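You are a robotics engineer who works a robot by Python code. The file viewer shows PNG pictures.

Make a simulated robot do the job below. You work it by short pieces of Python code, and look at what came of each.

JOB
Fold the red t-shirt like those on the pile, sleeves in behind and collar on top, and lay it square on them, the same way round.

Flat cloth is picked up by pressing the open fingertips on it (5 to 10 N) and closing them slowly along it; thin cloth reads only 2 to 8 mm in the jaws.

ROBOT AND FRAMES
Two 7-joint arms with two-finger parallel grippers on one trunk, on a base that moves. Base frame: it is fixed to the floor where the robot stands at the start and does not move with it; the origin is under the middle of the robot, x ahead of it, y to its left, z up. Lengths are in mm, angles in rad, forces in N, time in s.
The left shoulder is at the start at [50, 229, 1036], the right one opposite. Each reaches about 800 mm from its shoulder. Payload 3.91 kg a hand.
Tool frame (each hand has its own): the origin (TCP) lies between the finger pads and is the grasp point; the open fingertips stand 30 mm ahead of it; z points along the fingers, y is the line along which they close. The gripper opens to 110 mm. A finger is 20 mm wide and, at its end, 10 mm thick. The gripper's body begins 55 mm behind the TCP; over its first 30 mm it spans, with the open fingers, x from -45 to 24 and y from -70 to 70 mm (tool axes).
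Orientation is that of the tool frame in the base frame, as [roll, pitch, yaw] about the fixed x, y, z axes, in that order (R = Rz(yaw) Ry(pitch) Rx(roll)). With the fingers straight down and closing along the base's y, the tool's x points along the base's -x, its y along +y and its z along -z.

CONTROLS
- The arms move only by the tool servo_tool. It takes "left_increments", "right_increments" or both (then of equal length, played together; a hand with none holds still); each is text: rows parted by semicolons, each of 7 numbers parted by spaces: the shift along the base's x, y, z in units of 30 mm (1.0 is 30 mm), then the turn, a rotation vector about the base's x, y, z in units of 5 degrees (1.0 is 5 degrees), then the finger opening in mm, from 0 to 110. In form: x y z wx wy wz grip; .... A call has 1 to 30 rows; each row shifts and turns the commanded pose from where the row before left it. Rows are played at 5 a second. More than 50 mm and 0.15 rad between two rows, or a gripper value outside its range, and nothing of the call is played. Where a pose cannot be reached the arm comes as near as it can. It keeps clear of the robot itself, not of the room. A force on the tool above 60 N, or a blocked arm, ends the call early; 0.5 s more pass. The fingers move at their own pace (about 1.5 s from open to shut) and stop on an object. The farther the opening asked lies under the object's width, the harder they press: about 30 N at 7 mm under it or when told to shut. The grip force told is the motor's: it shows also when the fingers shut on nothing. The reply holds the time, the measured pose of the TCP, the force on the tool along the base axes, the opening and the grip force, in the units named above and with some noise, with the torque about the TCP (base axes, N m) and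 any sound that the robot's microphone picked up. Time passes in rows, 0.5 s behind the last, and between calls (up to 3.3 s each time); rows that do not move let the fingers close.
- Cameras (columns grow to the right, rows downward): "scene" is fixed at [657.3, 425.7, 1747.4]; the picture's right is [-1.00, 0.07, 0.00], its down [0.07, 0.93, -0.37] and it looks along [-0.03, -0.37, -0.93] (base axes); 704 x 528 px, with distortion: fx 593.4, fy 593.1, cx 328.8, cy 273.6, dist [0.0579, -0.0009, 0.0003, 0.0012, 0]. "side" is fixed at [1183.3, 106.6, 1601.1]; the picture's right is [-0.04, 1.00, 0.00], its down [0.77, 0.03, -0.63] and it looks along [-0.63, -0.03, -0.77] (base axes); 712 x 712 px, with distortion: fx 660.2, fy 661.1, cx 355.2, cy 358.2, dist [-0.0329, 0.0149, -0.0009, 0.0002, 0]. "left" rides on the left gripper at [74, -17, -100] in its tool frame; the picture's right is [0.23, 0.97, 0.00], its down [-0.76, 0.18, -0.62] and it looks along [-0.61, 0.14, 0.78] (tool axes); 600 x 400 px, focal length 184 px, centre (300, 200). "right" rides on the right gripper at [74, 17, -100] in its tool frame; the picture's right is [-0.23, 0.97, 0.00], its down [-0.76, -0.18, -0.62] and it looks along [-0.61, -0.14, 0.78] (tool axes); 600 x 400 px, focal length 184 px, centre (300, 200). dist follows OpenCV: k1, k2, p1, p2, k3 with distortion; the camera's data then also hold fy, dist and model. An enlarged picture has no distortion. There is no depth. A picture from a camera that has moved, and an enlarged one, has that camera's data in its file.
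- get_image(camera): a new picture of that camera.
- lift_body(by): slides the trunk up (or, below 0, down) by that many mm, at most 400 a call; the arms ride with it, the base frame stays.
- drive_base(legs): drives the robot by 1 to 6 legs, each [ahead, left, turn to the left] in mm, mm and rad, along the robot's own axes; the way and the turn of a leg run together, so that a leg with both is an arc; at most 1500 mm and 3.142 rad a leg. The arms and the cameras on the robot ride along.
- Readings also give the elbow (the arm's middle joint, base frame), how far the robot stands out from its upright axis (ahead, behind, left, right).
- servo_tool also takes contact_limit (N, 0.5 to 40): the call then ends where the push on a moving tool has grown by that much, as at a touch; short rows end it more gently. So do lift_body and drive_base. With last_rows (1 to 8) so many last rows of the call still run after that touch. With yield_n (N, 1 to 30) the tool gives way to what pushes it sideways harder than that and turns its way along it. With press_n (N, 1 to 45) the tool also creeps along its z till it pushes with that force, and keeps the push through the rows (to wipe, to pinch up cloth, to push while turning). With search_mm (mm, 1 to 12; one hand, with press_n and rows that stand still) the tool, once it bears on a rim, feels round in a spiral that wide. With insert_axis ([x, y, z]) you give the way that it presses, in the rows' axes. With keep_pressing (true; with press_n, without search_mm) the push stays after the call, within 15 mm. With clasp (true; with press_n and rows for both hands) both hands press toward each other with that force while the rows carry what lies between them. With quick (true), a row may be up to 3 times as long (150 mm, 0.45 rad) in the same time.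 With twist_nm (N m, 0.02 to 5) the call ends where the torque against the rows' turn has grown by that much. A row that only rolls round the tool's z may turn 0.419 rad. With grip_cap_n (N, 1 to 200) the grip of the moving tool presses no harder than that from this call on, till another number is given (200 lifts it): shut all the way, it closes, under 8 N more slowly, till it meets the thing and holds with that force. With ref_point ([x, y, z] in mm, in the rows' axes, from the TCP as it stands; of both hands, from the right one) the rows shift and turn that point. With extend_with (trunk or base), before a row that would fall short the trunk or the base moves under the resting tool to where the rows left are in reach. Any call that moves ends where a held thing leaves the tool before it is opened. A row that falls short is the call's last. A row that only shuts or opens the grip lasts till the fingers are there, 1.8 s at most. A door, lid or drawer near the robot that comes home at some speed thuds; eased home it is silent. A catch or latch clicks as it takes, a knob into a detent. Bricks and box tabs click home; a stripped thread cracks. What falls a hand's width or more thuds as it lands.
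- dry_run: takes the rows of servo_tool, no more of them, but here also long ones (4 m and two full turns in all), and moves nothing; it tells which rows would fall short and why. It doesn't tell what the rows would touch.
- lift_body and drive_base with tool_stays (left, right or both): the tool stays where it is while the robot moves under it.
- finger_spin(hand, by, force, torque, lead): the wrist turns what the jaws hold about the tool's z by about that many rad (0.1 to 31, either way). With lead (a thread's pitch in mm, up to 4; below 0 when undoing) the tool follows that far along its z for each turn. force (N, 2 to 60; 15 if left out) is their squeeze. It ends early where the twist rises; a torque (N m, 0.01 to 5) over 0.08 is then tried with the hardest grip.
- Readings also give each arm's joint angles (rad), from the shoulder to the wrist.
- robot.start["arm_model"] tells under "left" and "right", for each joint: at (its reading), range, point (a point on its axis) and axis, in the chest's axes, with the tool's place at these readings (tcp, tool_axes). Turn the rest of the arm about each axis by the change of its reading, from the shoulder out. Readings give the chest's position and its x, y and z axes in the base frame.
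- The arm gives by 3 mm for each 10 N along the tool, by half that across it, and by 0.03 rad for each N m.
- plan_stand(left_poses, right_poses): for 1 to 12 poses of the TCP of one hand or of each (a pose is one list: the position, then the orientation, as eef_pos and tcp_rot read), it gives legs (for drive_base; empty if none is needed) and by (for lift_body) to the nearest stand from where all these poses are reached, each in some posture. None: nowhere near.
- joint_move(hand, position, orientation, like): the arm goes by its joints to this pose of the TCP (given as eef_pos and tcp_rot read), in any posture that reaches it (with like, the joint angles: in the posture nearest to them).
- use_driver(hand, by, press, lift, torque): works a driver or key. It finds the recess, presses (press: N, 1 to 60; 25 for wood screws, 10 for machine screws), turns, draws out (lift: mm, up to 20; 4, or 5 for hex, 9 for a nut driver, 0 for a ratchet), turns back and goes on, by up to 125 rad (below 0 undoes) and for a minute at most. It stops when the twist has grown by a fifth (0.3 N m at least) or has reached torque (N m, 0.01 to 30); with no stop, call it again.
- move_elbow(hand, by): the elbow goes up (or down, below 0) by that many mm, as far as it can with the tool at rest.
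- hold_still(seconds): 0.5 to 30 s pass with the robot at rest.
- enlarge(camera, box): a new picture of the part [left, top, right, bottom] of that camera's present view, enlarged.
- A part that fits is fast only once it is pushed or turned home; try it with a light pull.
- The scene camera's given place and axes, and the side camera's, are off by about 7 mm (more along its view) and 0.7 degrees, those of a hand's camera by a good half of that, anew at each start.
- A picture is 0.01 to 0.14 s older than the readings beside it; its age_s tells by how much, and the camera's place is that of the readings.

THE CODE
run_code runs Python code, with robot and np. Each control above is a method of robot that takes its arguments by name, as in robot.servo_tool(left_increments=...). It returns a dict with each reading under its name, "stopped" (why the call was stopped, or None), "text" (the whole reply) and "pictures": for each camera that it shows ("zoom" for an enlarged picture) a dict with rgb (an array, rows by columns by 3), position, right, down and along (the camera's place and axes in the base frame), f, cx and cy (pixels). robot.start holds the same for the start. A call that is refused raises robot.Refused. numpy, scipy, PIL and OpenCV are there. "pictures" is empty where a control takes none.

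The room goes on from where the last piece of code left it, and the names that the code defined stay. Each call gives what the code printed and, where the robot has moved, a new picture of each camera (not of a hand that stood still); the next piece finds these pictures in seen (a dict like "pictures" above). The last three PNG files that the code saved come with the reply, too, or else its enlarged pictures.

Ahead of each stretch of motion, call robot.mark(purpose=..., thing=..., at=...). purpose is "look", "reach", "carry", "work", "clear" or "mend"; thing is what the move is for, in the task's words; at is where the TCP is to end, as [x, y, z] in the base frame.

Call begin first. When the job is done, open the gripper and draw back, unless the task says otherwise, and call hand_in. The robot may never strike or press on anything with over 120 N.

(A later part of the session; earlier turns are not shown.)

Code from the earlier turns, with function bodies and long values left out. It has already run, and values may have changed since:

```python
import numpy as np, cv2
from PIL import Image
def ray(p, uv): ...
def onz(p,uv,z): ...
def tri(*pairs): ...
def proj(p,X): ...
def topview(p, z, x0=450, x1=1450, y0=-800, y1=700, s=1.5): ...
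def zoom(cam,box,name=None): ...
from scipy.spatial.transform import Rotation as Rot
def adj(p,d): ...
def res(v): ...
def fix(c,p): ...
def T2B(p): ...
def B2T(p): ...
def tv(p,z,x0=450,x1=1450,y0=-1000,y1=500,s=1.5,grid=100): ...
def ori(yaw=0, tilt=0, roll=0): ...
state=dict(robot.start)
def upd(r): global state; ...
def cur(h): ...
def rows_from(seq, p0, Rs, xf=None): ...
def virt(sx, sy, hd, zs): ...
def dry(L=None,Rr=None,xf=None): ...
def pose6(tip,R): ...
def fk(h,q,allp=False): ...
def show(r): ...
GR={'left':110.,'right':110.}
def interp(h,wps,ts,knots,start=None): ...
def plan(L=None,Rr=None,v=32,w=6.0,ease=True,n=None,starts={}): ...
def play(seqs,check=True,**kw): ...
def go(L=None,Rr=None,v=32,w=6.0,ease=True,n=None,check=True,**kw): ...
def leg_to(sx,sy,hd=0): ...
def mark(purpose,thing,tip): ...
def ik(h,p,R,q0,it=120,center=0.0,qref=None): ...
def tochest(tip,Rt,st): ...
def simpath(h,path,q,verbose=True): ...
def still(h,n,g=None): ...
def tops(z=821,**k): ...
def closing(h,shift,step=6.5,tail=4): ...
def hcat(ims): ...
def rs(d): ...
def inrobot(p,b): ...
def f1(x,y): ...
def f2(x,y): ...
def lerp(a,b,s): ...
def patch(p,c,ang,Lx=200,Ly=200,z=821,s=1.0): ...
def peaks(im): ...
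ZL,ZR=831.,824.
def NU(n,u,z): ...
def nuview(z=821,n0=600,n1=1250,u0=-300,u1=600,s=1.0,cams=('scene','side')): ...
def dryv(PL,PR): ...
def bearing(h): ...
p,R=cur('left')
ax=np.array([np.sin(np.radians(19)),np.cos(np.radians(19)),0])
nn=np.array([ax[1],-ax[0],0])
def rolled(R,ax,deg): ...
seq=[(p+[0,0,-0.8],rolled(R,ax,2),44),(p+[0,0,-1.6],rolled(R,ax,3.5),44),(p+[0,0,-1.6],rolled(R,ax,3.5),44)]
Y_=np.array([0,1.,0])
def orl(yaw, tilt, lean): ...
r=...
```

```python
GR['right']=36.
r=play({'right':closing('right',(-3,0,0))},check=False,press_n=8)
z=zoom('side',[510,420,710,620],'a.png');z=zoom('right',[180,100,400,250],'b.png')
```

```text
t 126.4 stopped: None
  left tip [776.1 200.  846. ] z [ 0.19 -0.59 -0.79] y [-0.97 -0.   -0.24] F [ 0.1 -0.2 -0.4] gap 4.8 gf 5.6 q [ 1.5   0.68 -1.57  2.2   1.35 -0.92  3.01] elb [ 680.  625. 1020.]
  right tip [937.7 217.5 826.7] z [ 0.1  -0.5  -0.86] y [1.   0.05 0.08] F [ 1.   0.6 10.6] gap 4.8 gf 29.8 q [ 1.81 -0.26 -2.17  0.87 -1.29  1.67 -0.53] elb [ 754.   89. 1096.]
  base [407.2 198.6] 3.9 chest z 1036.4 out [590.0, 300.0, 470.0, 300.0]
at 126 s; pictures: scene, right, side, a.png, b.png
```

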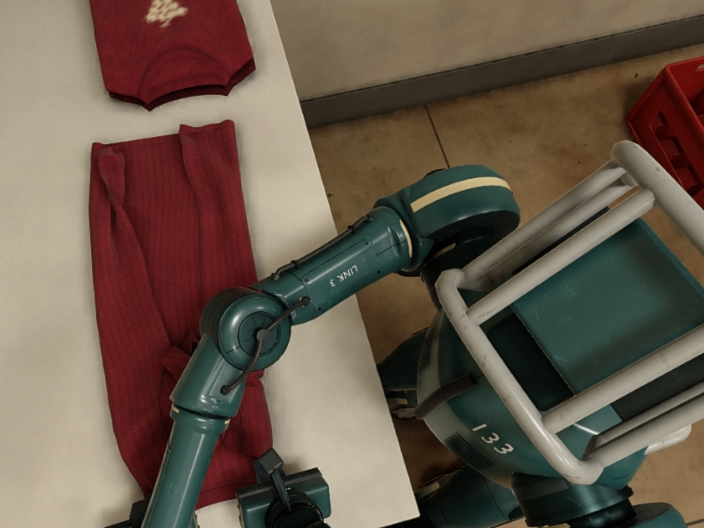

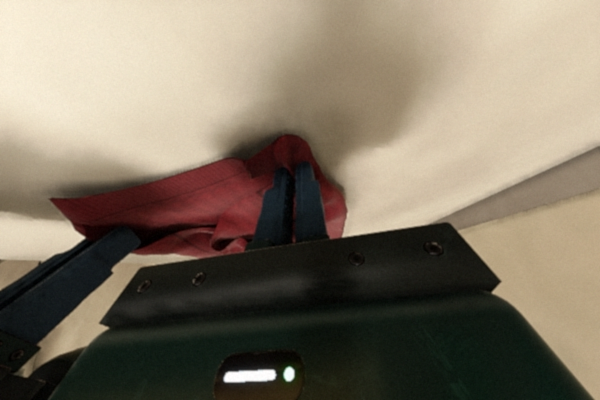

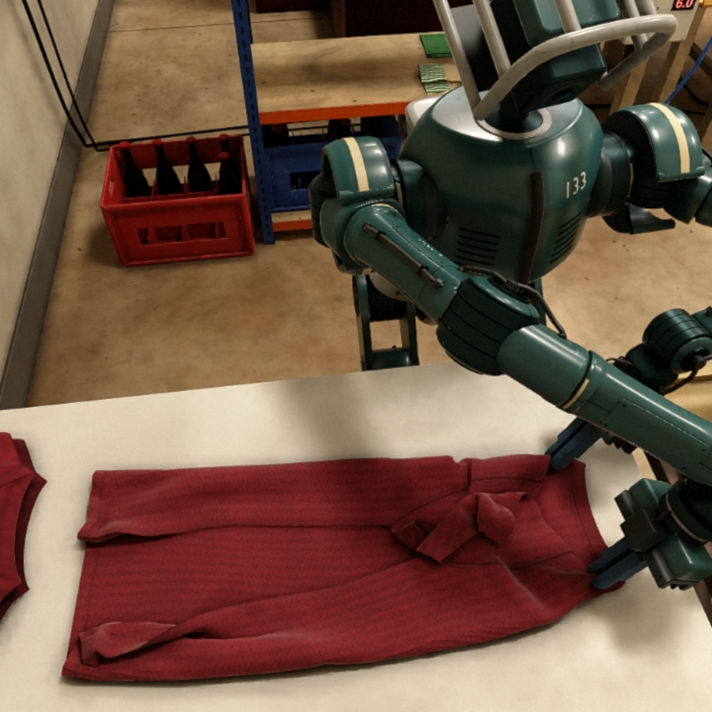

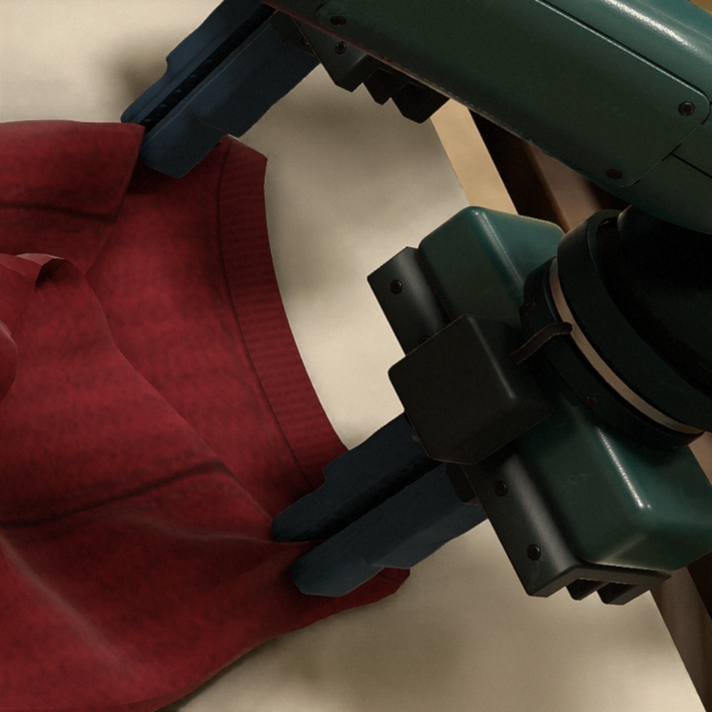

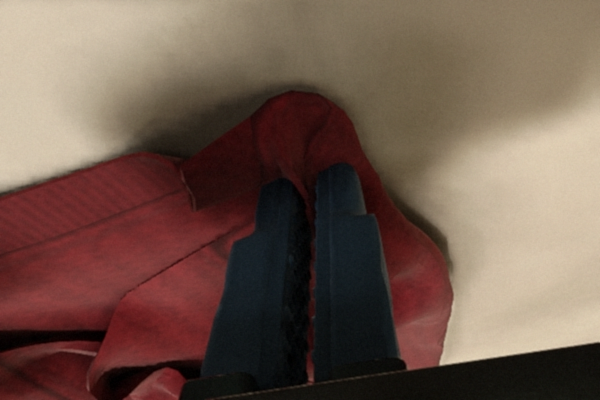

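```python
mark('work','fold the collar half of the red t-shirt over the hem half',(835,-260,850))
L=[((776,205,870),orl(86,-34,-13),0),((766,235,950),orl(80,-18,-11),0),((758,250,1035),orl(76,2,-10),0)]
Rr=[((936,218,862),orl(-88,28,-2),0),((925,243,943),orl(-90,12,2),0),((916,257,1028),orl(-90,-8,4),0)]
r=go(L,Rr,v=18)
Image.fromarray(tops(x0=550,x1=1150,y0=-600,y1=350,s=1.0)).save('a.png')
```

```text
t 129.7 stopped: None
  left tip [ 758.   250.3 1034.6] z [ 0.18  0.03 -0.98] y [-0.96  0.24 -0.17] F [-0.3 -0.3 -0.7] gap 4.8 gf 5.5 q [ 2.17  0.36 -1.48  1.86  2.01 -1.7   2.79] elb [ 677.  538. 1205.]
  right tip [ 915.   256.6 1024.4] z [-0.08  0.15 -0.99] y [ 1.    0.01 -0.08] F [-0.3 -0.   0. ] gap 4.8 gf 29.4 q [ 2.05  0.05 -1.72  0.92 -0.96  1.68 -0.6 ] elb [ 748.   -3. 1177.]
  base [407.2 198.6] 3.9 chest z 1036.6 out [580.0, 300.0, 380.0, 300.0]
at 130 s; pictures: scene, right, left, side, a.png
```

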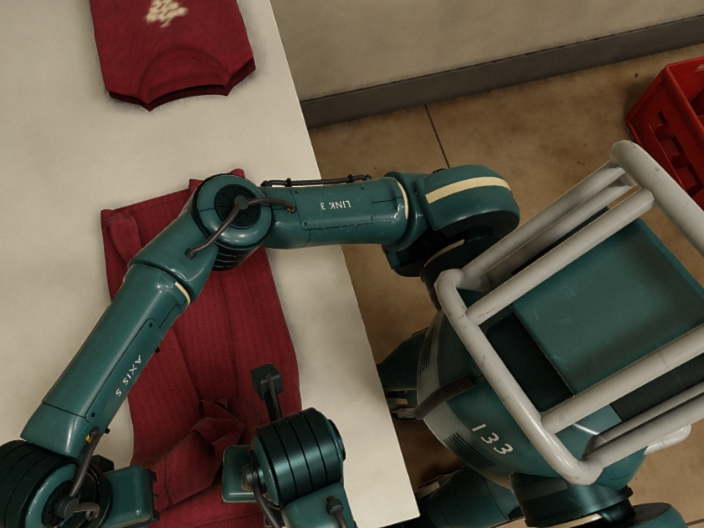

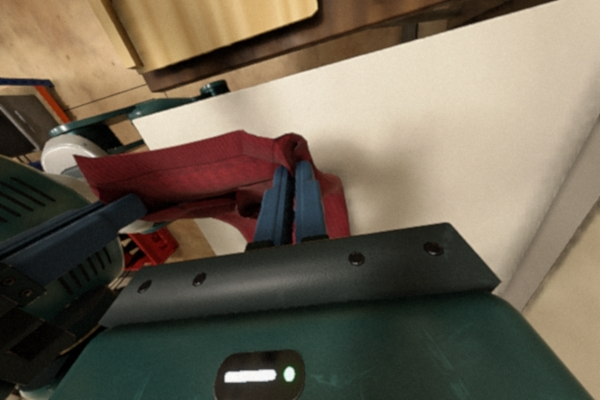

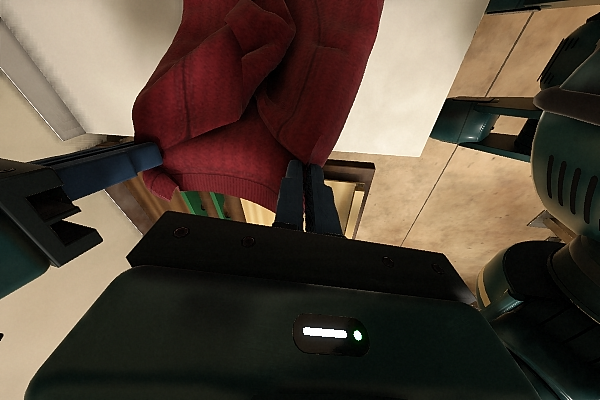

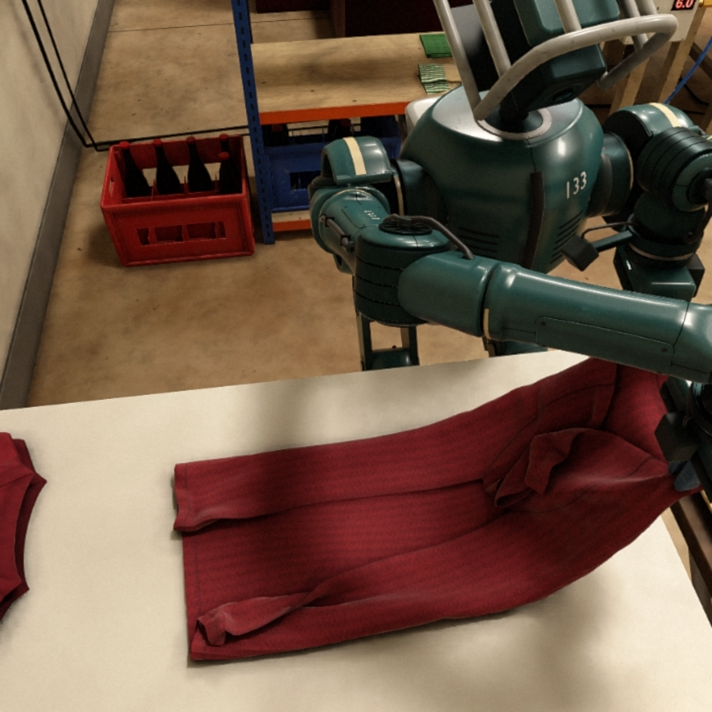

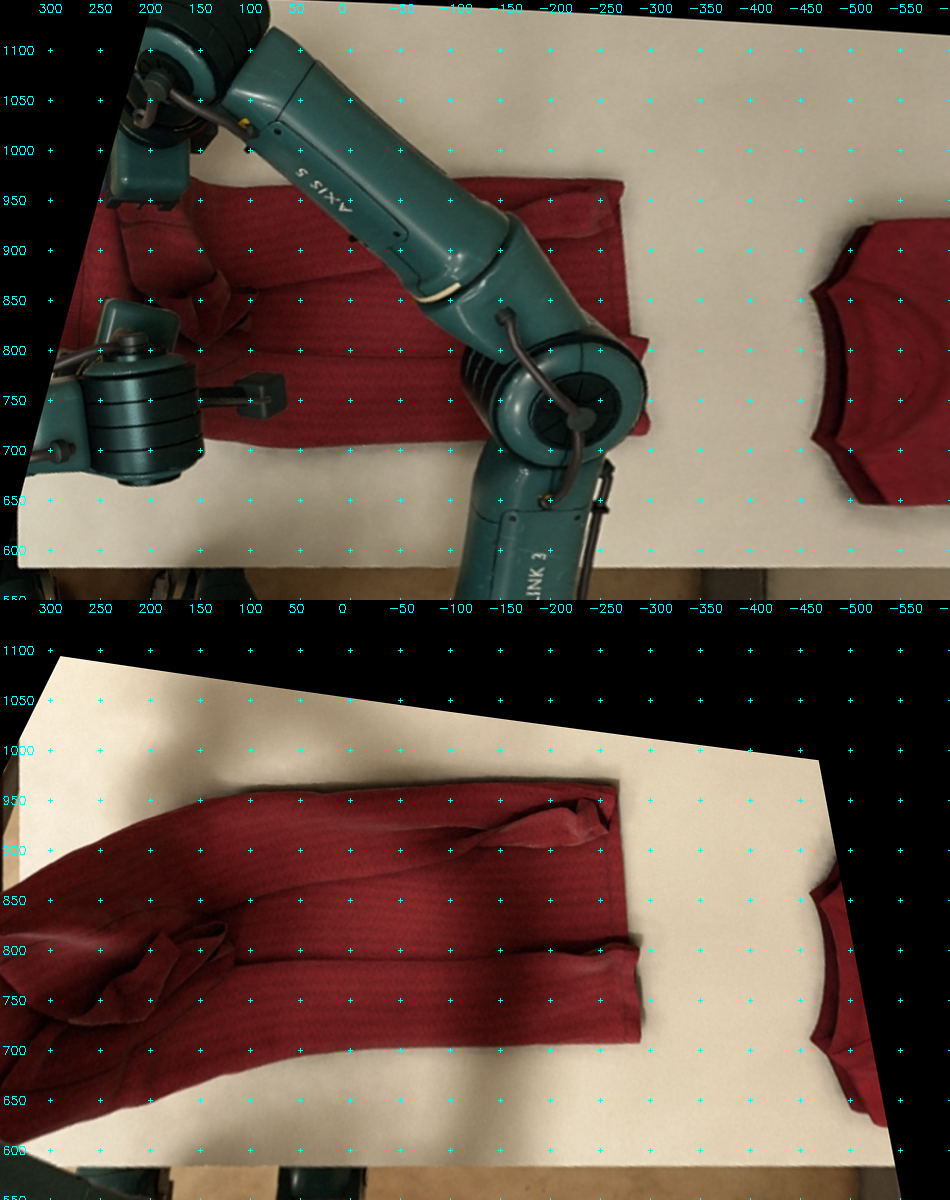

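```python
b=state['robot x, y, heading'];bt=B2T([b[0],b[1],0])
r=show(robot.drive_base(legs=[leg_to(bt[0],bt[1]-315,3.9)]))
if not r['stopped']:
    pl,_=cur('left');pr,_=cur('right')
    r=go([((759,-105,ZL+185),orl(76,24,-10),0),((760,-140,ZL+155),orl(76,42,-10),0)],
         [((917,-98,ZR+185),orl(-92,-32,4),0),((918,-131,ZR+155),orl(-92,-52,4),0)],v=18,w=6)
Image.fromarray(tops(x0=550,x1=1150,y0=-600,y1=350,s=1.0)).save('a.png')
```

```text
t 133.8 stopped: None
  left tip [ 758.4  -62.9 1034.7] z [ 0.18  0.03 -0.98] y [-0.96  0.24 -0.17] F [-0.2 -0.3 -0.6] gap 4.4 gf 5.5 q [ 2.17  0.36 -1.48  1.86  2.01 -1.7   2.8 ] elb [ 677.  225. 1205.]
  right tip [ 916.   -55.2 1023.7] z [-0.08  0.14 -0.99] y [ 1.    0.01 -0.08] F [-0.1 -0.5  0.1] gap 4.8 gf 30.3 q [ 2.05  0.05 -1.72  0.92 -0.96  1.68 -0.6 ] elb [ 749. -316. 1176.]
  base [ 404.1 -118.6] 4.24 chest z 1036.9 out [580.0, 300.0, 380.0, 300.0]
t 136.5 stopped: None
  left tip [ 760.4 -140.1  985.2] z [ 0.29  0.65 -0.7 ] y [-0.95  0.24 -0.17] F [-0.3 -0.1 -0.5] gap 4.4 gf 5.3 q [ 2.29 -0.36 -1.8   1.44  1.98 -1.96  2.89] elb [ 665.    5. 1220.]
  right tip [ 917.9 -130.9  979.1] z [-0.01  0.79 -0.62] y [ 1.   -0.04 -0.07] F [-0.4 -0.   0.1] gap 4.8 gf 29.7 q [ 1.7   0.77 -1.51  1.59 -0.86  1.03 -0.72] elb [ 722. -524. 1069.]
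  base [ 404.  -118.8] 4.24 chest z 1037.2 out [560.0, 300.0, 300.0, 500.0]
at 137 s; pictures: scene, right, left, side, a.png
```

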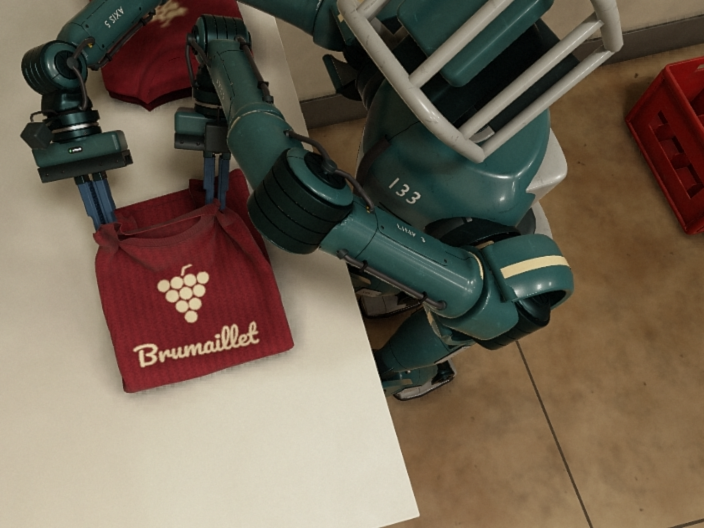

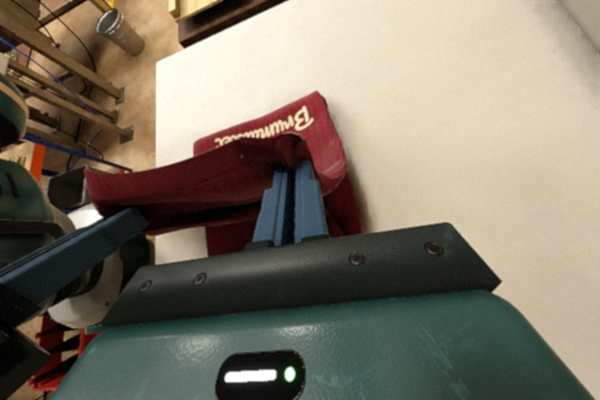

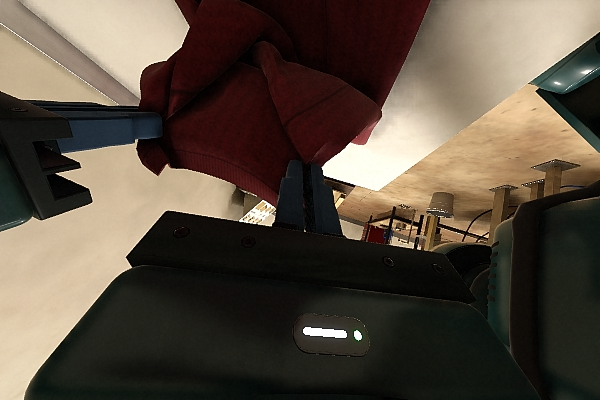

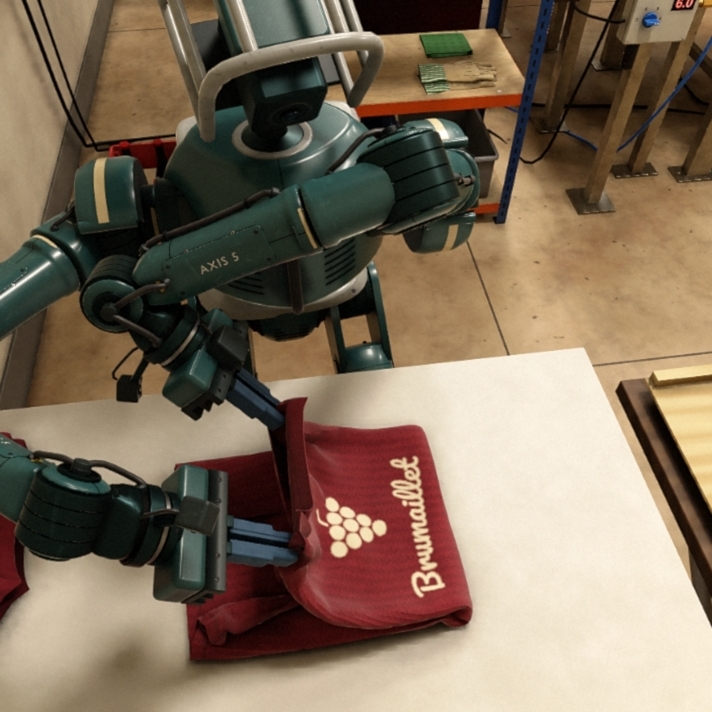

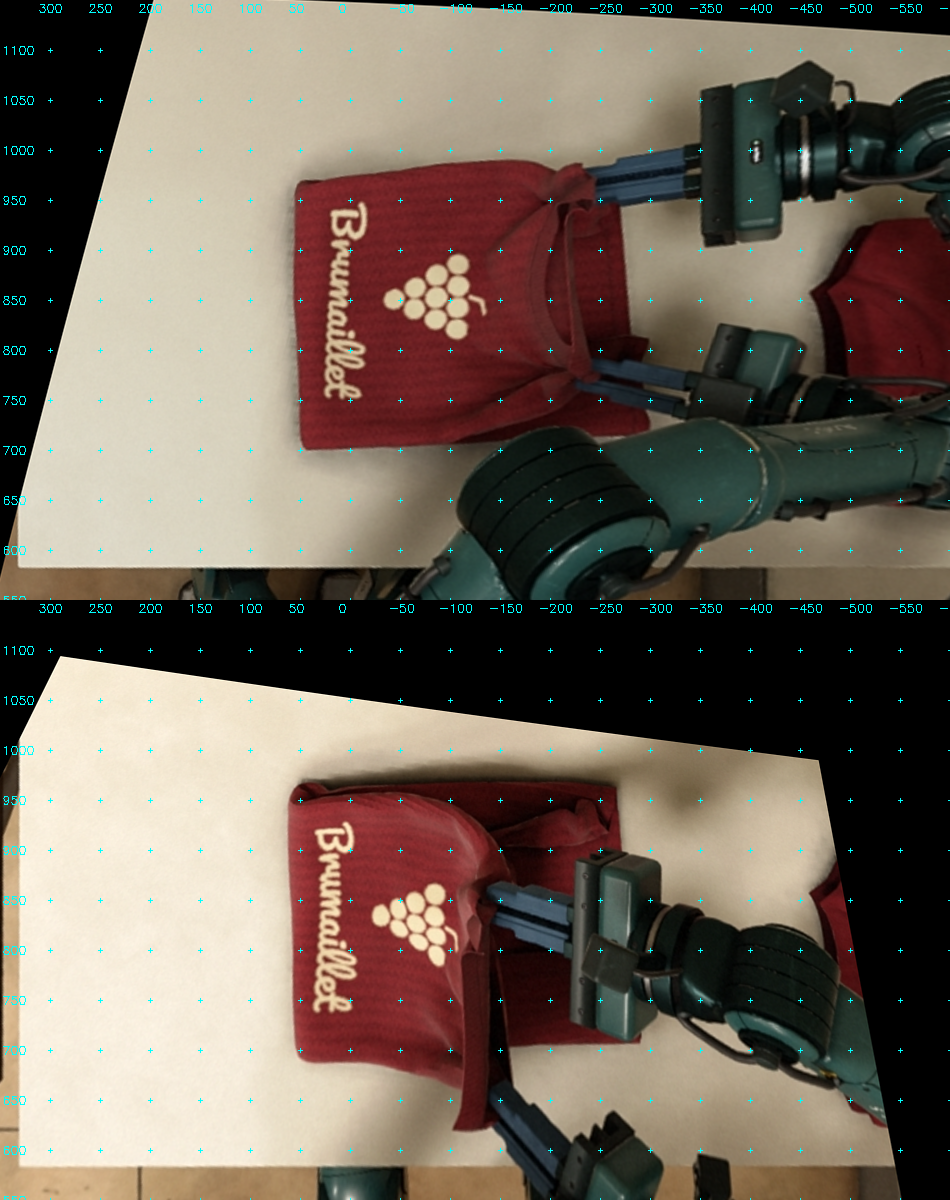

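```python
r=show(robot.drive_base(legs=[leg_to(385,-275,0)],tool_stays='both'))
if not r['stopped']:
    r=go([((760,-205,ZL+105),orl(76,48,-10),0),((759,-250,ZL+52),orl(76,52,-10),0)],
         [((918,-194,ZR+105),orl(-92,-59,4),0),((917,-238,ZR+52),orl(-92,-64,4),0)],v=16,w=6)
Image.fromarray(tops(z=830,x0=600,x1=1100,y0=-500,y1=150,s=0.8)).save('a.png')
```

```text
t 140.5 stopped: None
  left tip [ 759.5 -136.1  985.5] z [ 0.29  0.65 -0.7 ] y [-0.96  0.24 -0.17] F [ 0.1 -0.3 -0.7] gap 4.8 gf 4.4 q [ 2.33  0.2  -1.92  1.98  1.89 -1.89  2.92] elb [ 666.    2. 1244.]
  right tip [ 917.2 -127.1  978.9] z [-0.02  0.79 -0.62] y [ 1.   -0.04 -0.07] F [-0.2  0.   0.1] gap 4.8 gf 30.0 q [ 1.7   0.2  -1.53  1.18 -0.9   0.95 -0.66] elb [ 742. -539. 1079.]
  base [ 386.8 -268.4] -0.06 chest z 1037.1 out [590.0, 300.0, 340.0, 340.0]
NOT PLAYED left hand would fall short: row 10, 11 (row 10: the arm would meet the robot's body; short by 8.0 mm and 0.0 rad; another posture of the arm reaches the last pose; with extend_with the robot looks for a place from which the rows are in reach)
at 141 s; pictures: scene, right, left, side, a.png
```

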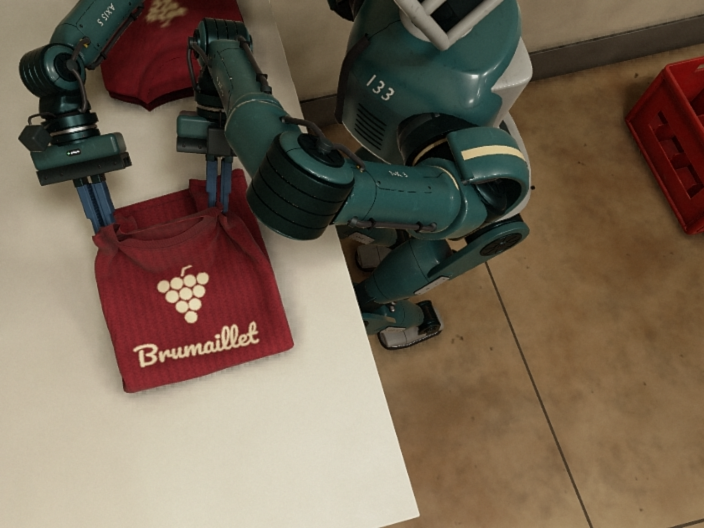

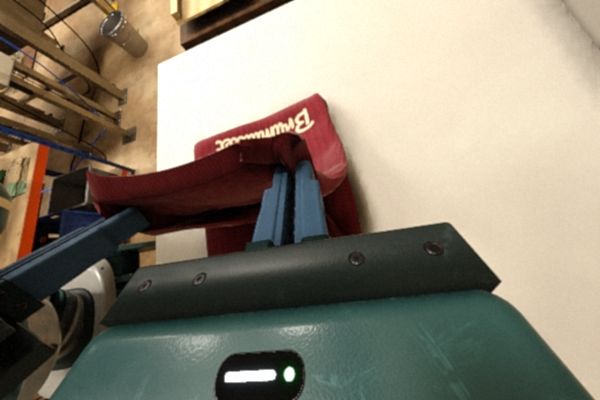

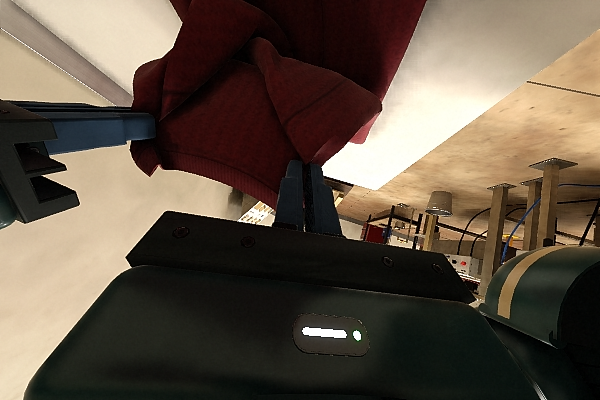

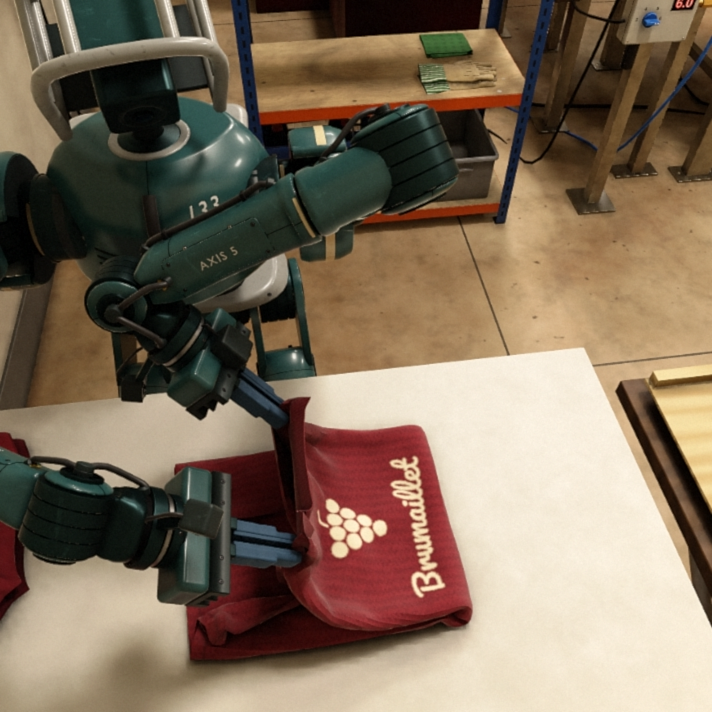

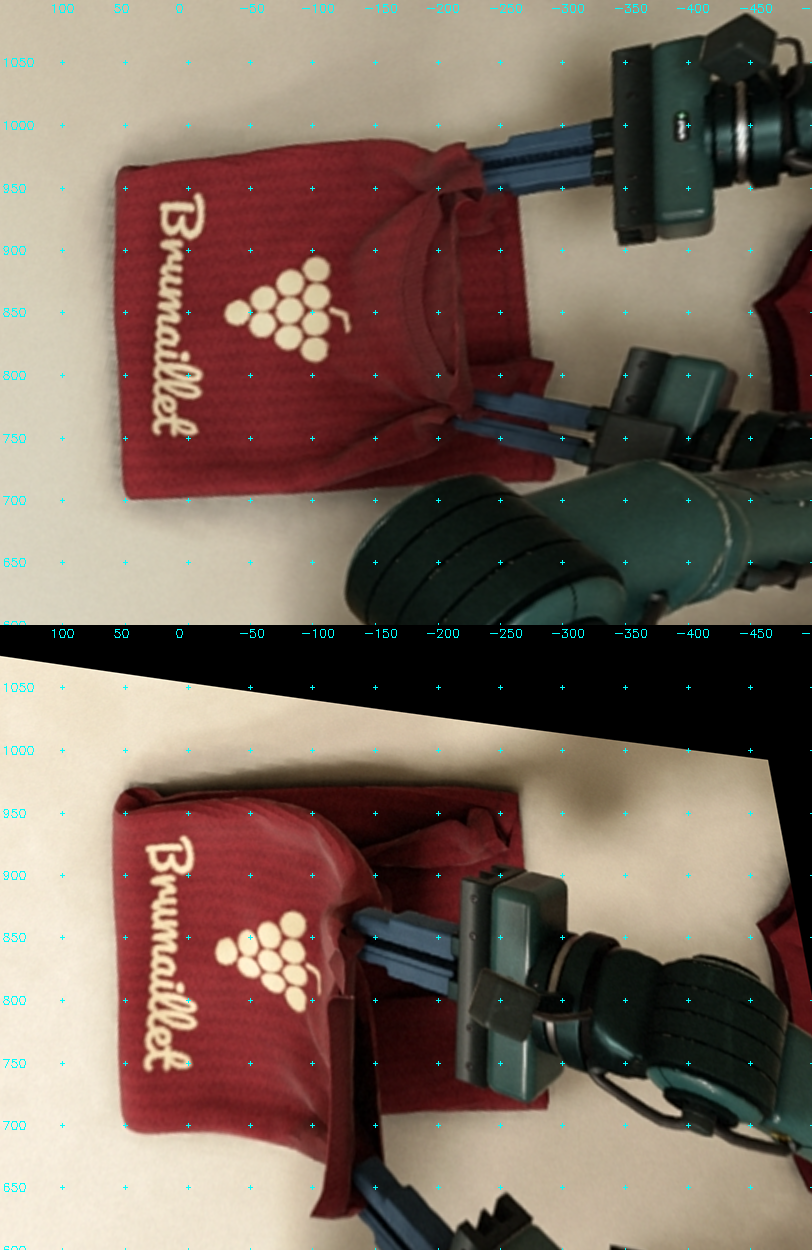

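```python
def test(L=None,Rr=None,**k):
    s=plan(L,Rr,**k)
    a={h+'_increments':rows_from(q[:30],state[h+'_eef_pos'],Rot.from_euler('xyz',state[h+'_tcp_rot']).as_matrix()) for h,q in s.items()}
    t=robot.dry_run(**a)['text'];print(len(next(iter(s.values()))),t[:330]);return t
for yl,ll,tl,lr in ((80,-4,52,10),(84,-2,52,12),(78,-3,48,10),(84,-6,50,8),(88,0,52,14)):
    print(yl,ll,tl,lr,end=': ')
    test([((760,-205,ZL+105),orl((76+yl)/2,47,(ll-10)/2),0),((759,-250,ZL+52),orl(yl,tl,ll),0),((759,-275,ZL+30),orl(yl,tl,ll),0)],
         [((918,-194,ZR+105),orl(-92,-59,(4+lr)/2),0),((917,-238,ZR+52),orl(-92,-64,lr),0),((917,-262,ZR+32),orl(-92,-64,lr),0)],v=16,w=6)
```

```text
80 -4 52 10: 15 every row is in reach
84 -2 52 12: 15 every row is in reach
78 -3 48 10: 14 every row is in reach
84 -6 50 8: 15 left hand would fall short: row 13, 14, 15 (row 13: the arm would meet the robot's body; short by 7.0 mm and 0.0 rad; another posture of the arm reaches the last pose; with extend_with the robot looks for a place from which the rows are in reach)
88 0 52 14: 15 every row is in reach
at 141 s; pictures: scene, side
```

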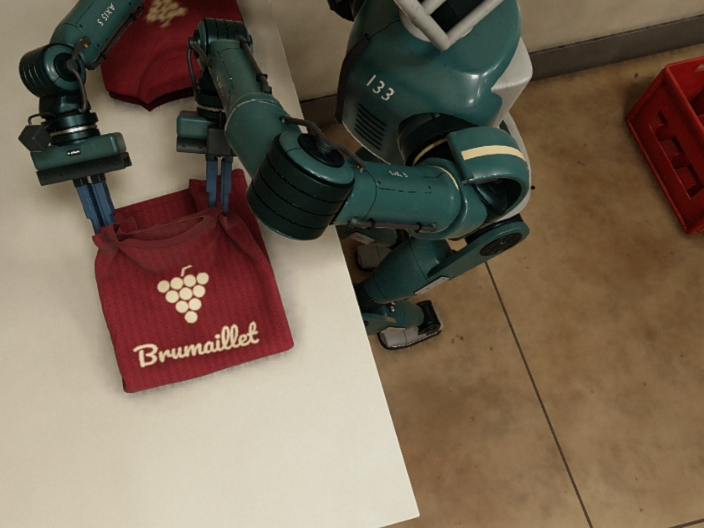

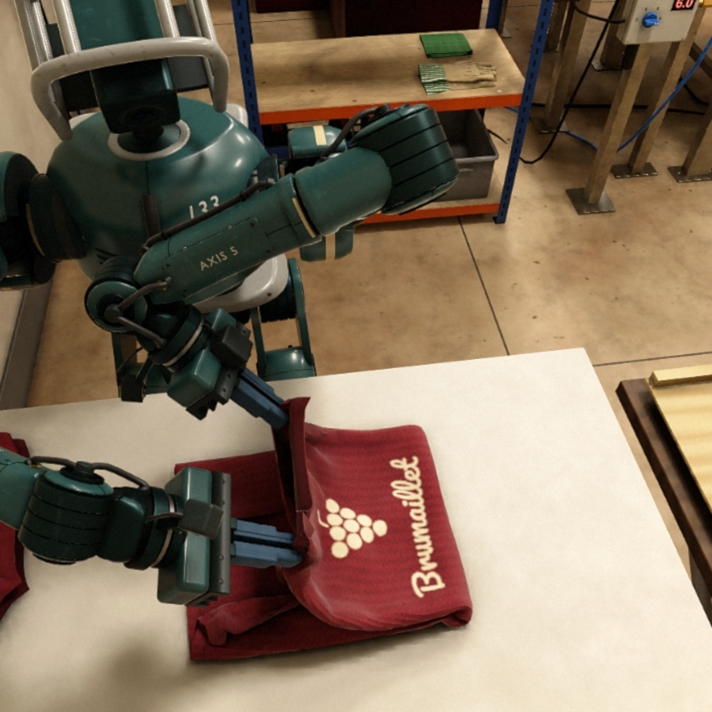

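```python
r=go([((760,-205,ZL+105),orl(78,47,-7),0),((759,-250,ZL+52),orl(80,52,-4),0)],
     [((918,-194,ZR+105),orl(-92,-59,7),0),((917,-238,ZR+52),orl(-92,-64,10),0)],v=16,w=6)
Image.fromarray(tops(z=830,x0=600,x1=1100,y0=-500,y1=150,s=0.8)).save('a.png')
z=zoom('side',[140,400,500,700],'b.png')
```

```text
t 143.4 stopped: None
  left tip [ 758.9 -249.9  883.3] z [ 0.18  0.78 -0.61] y [-0.98  0.17 -0.07] F [ 0.1  0.1 -0.7] gap 4.8 gf 5.4 q [ 2.14 -0.38 -2.13  1.5   2.04 -1.83  2.95] elb [ 679. -172. 1180.]
  right tip [ 917.3 -238.4  876.1] z [-0.04  0.9  -0.44] y [ 0.98 -0.04 -0.17] F [-0.3  0.3  0.4] gap 4.8 gf 29.8 q [ 1.35  0.54 -1.42  1.37 -0.79  0.9  -0.98] elb [ 706. -640.  978.]
  base [ 386.8 -268.5] -0.06 chest z 1036.8 out [600.0, 300.0, 300.0, 440.0]
at 144 s; pictures: scene, right, left, side, a.png, b.png
```

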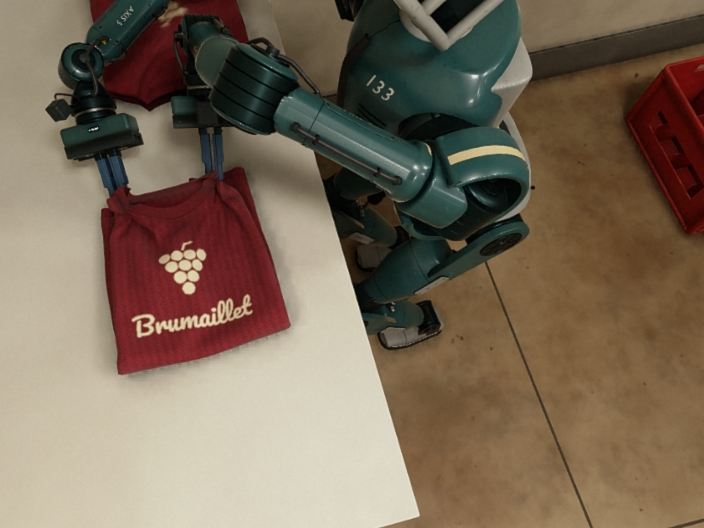

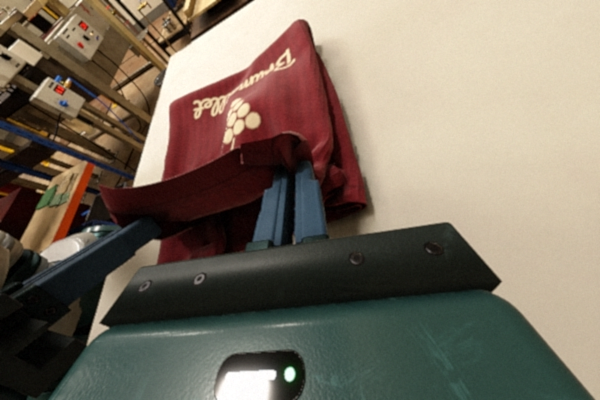

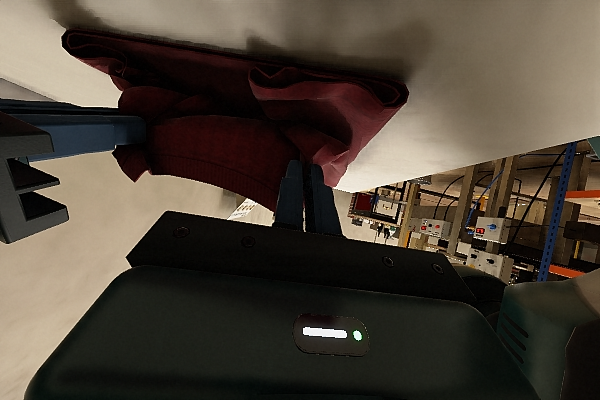

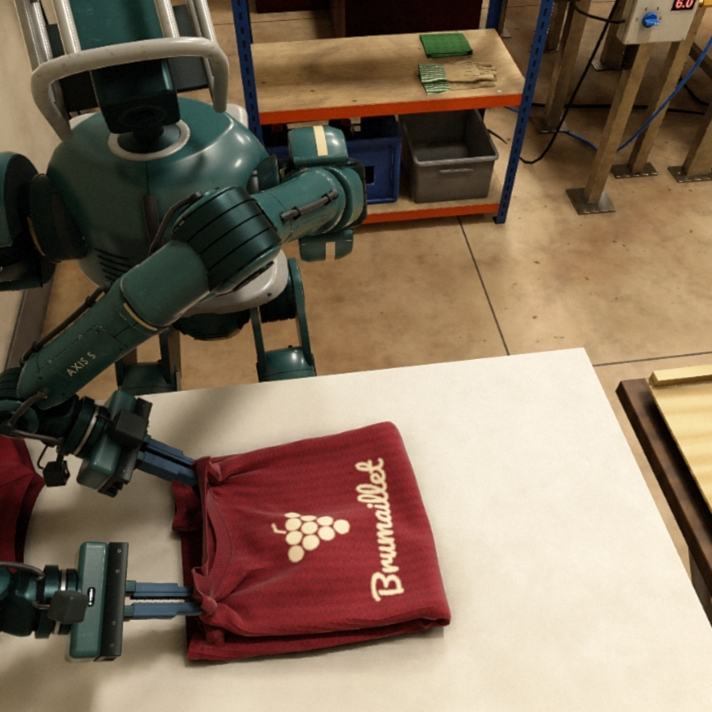

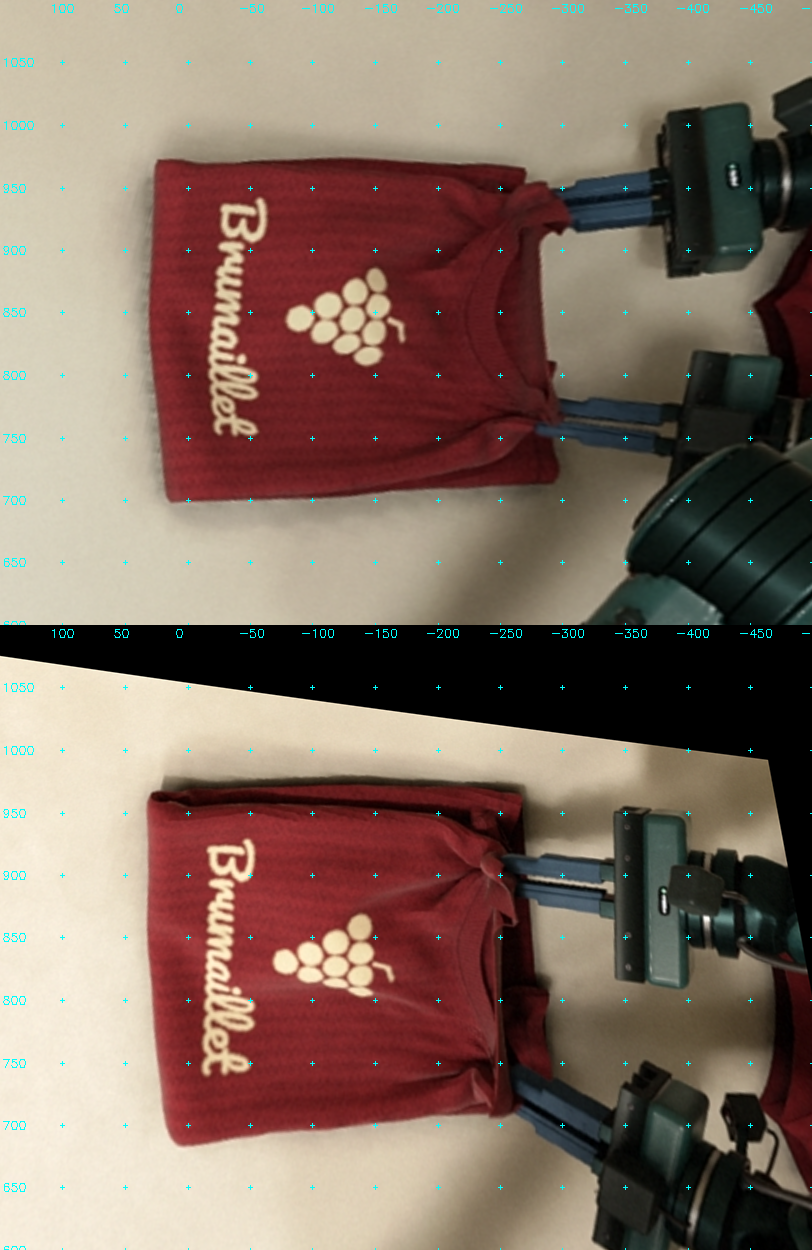

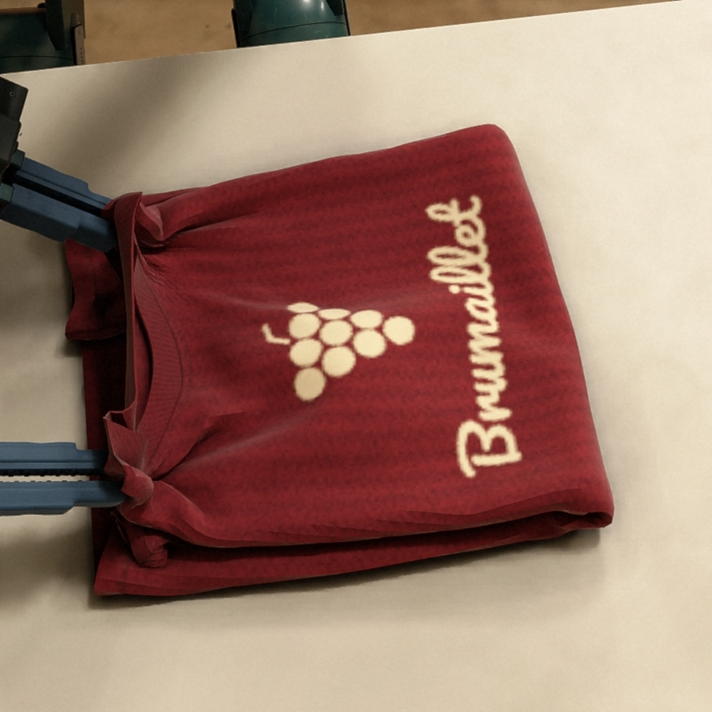

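```python
r=go([((759,-276,ZL+30),orl(80,52,-4),0)],[((917,-264,ZR+32),orl(-92,-64,10),0)],v=10,w=6)
mark('clear','collar of the red t-shirt',(835,-320,900))
sq={h:still(h,1,16)+still(h,2,30) for h in ('left','right')}
GR['left']=GR['right']=30.
pl_=plan([((757,-300,ZL+33),orl(80,46,-4),30),((752,-330,ZL+55),orl(79,30,-4),40),((745,-325,ZL+110),orl(78,12,-3),50)],
         [((919,-290,ZR+35),orl(-92,-58,10),30),((922,-322,ZR+57),orl(-92,-42,8),40),((928,-318,ZR+110),orl(-92,-20,5),50)],v=20,w=7)
r=play({h:sq[h]+pl_[h] for h in sq})
Image.fromarray(tops(z=830,x0=600,x1=1100,y0=-500,y1=150,s=0.8)).save('a.png')
z=zoom('side',[110,400,470,700],'b.png')
```

```text
t 145.3 stopped: None
  left tip [ 759.8 -275.8  861.3] z [ 0.18  0.78 -0.6 ] y [-0.98  0.17 -0.07] F [-0.2 -0.1 -0.4] gap 4.4 gf 5.1 q [ 1.95 -0.41 -2.06  1.37  1.89 -1.96  3.  ] elb [ 698. -180. 1131.]
  right tip [ 916.9 -263.5  856.1] z [-0.04  0.9  -0.43] y [ 0.98 -0.04 -0.18] F [-0.6  0.4  0.9] gap 4.8 gf 30.2 q [ 1.29  0.59 -1.4   1.36 -0.77  0.92 -1.06] elb [ 696. -654.  965.]
  base [ 386.8 -268.5] -0.06 chest z 1036.3 out [600.0, 300.0, 300.0, 460.0]
t 148.6 stopped: None
  left tip [ 744.7 -325.3  940.9] z [ 0.09  0.2  -0.98] y [-0.98  0.21 -0.05] F [-0.3 -0.4 -0.5] gap 50.0 gf 0.1 q [ 2.08 -0.04 -1.69  1.6   1.99 -1.64  2.94] elb [ 708.  -71. 1187.]
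  right tip [ 927.7 -318.9  934.2] z [-0.07  0.34 -0.94] y [ 1.   -0.04 -0.08] F [ 0.1 -0.1  0.7] gap 50.4 gf 0.0 q [ 1.83  0.38 -1.67  1.2  -1.06  1.45 -0.71] elb [ 723. -595. 1110.]
  base [ 386.8 -268.5] -0.06 chest z 1037.4 out [610.0, 300.0, 300.0, 400.0]
at 149 s; pictures: scene, right, left, side, a.png, b.png
```

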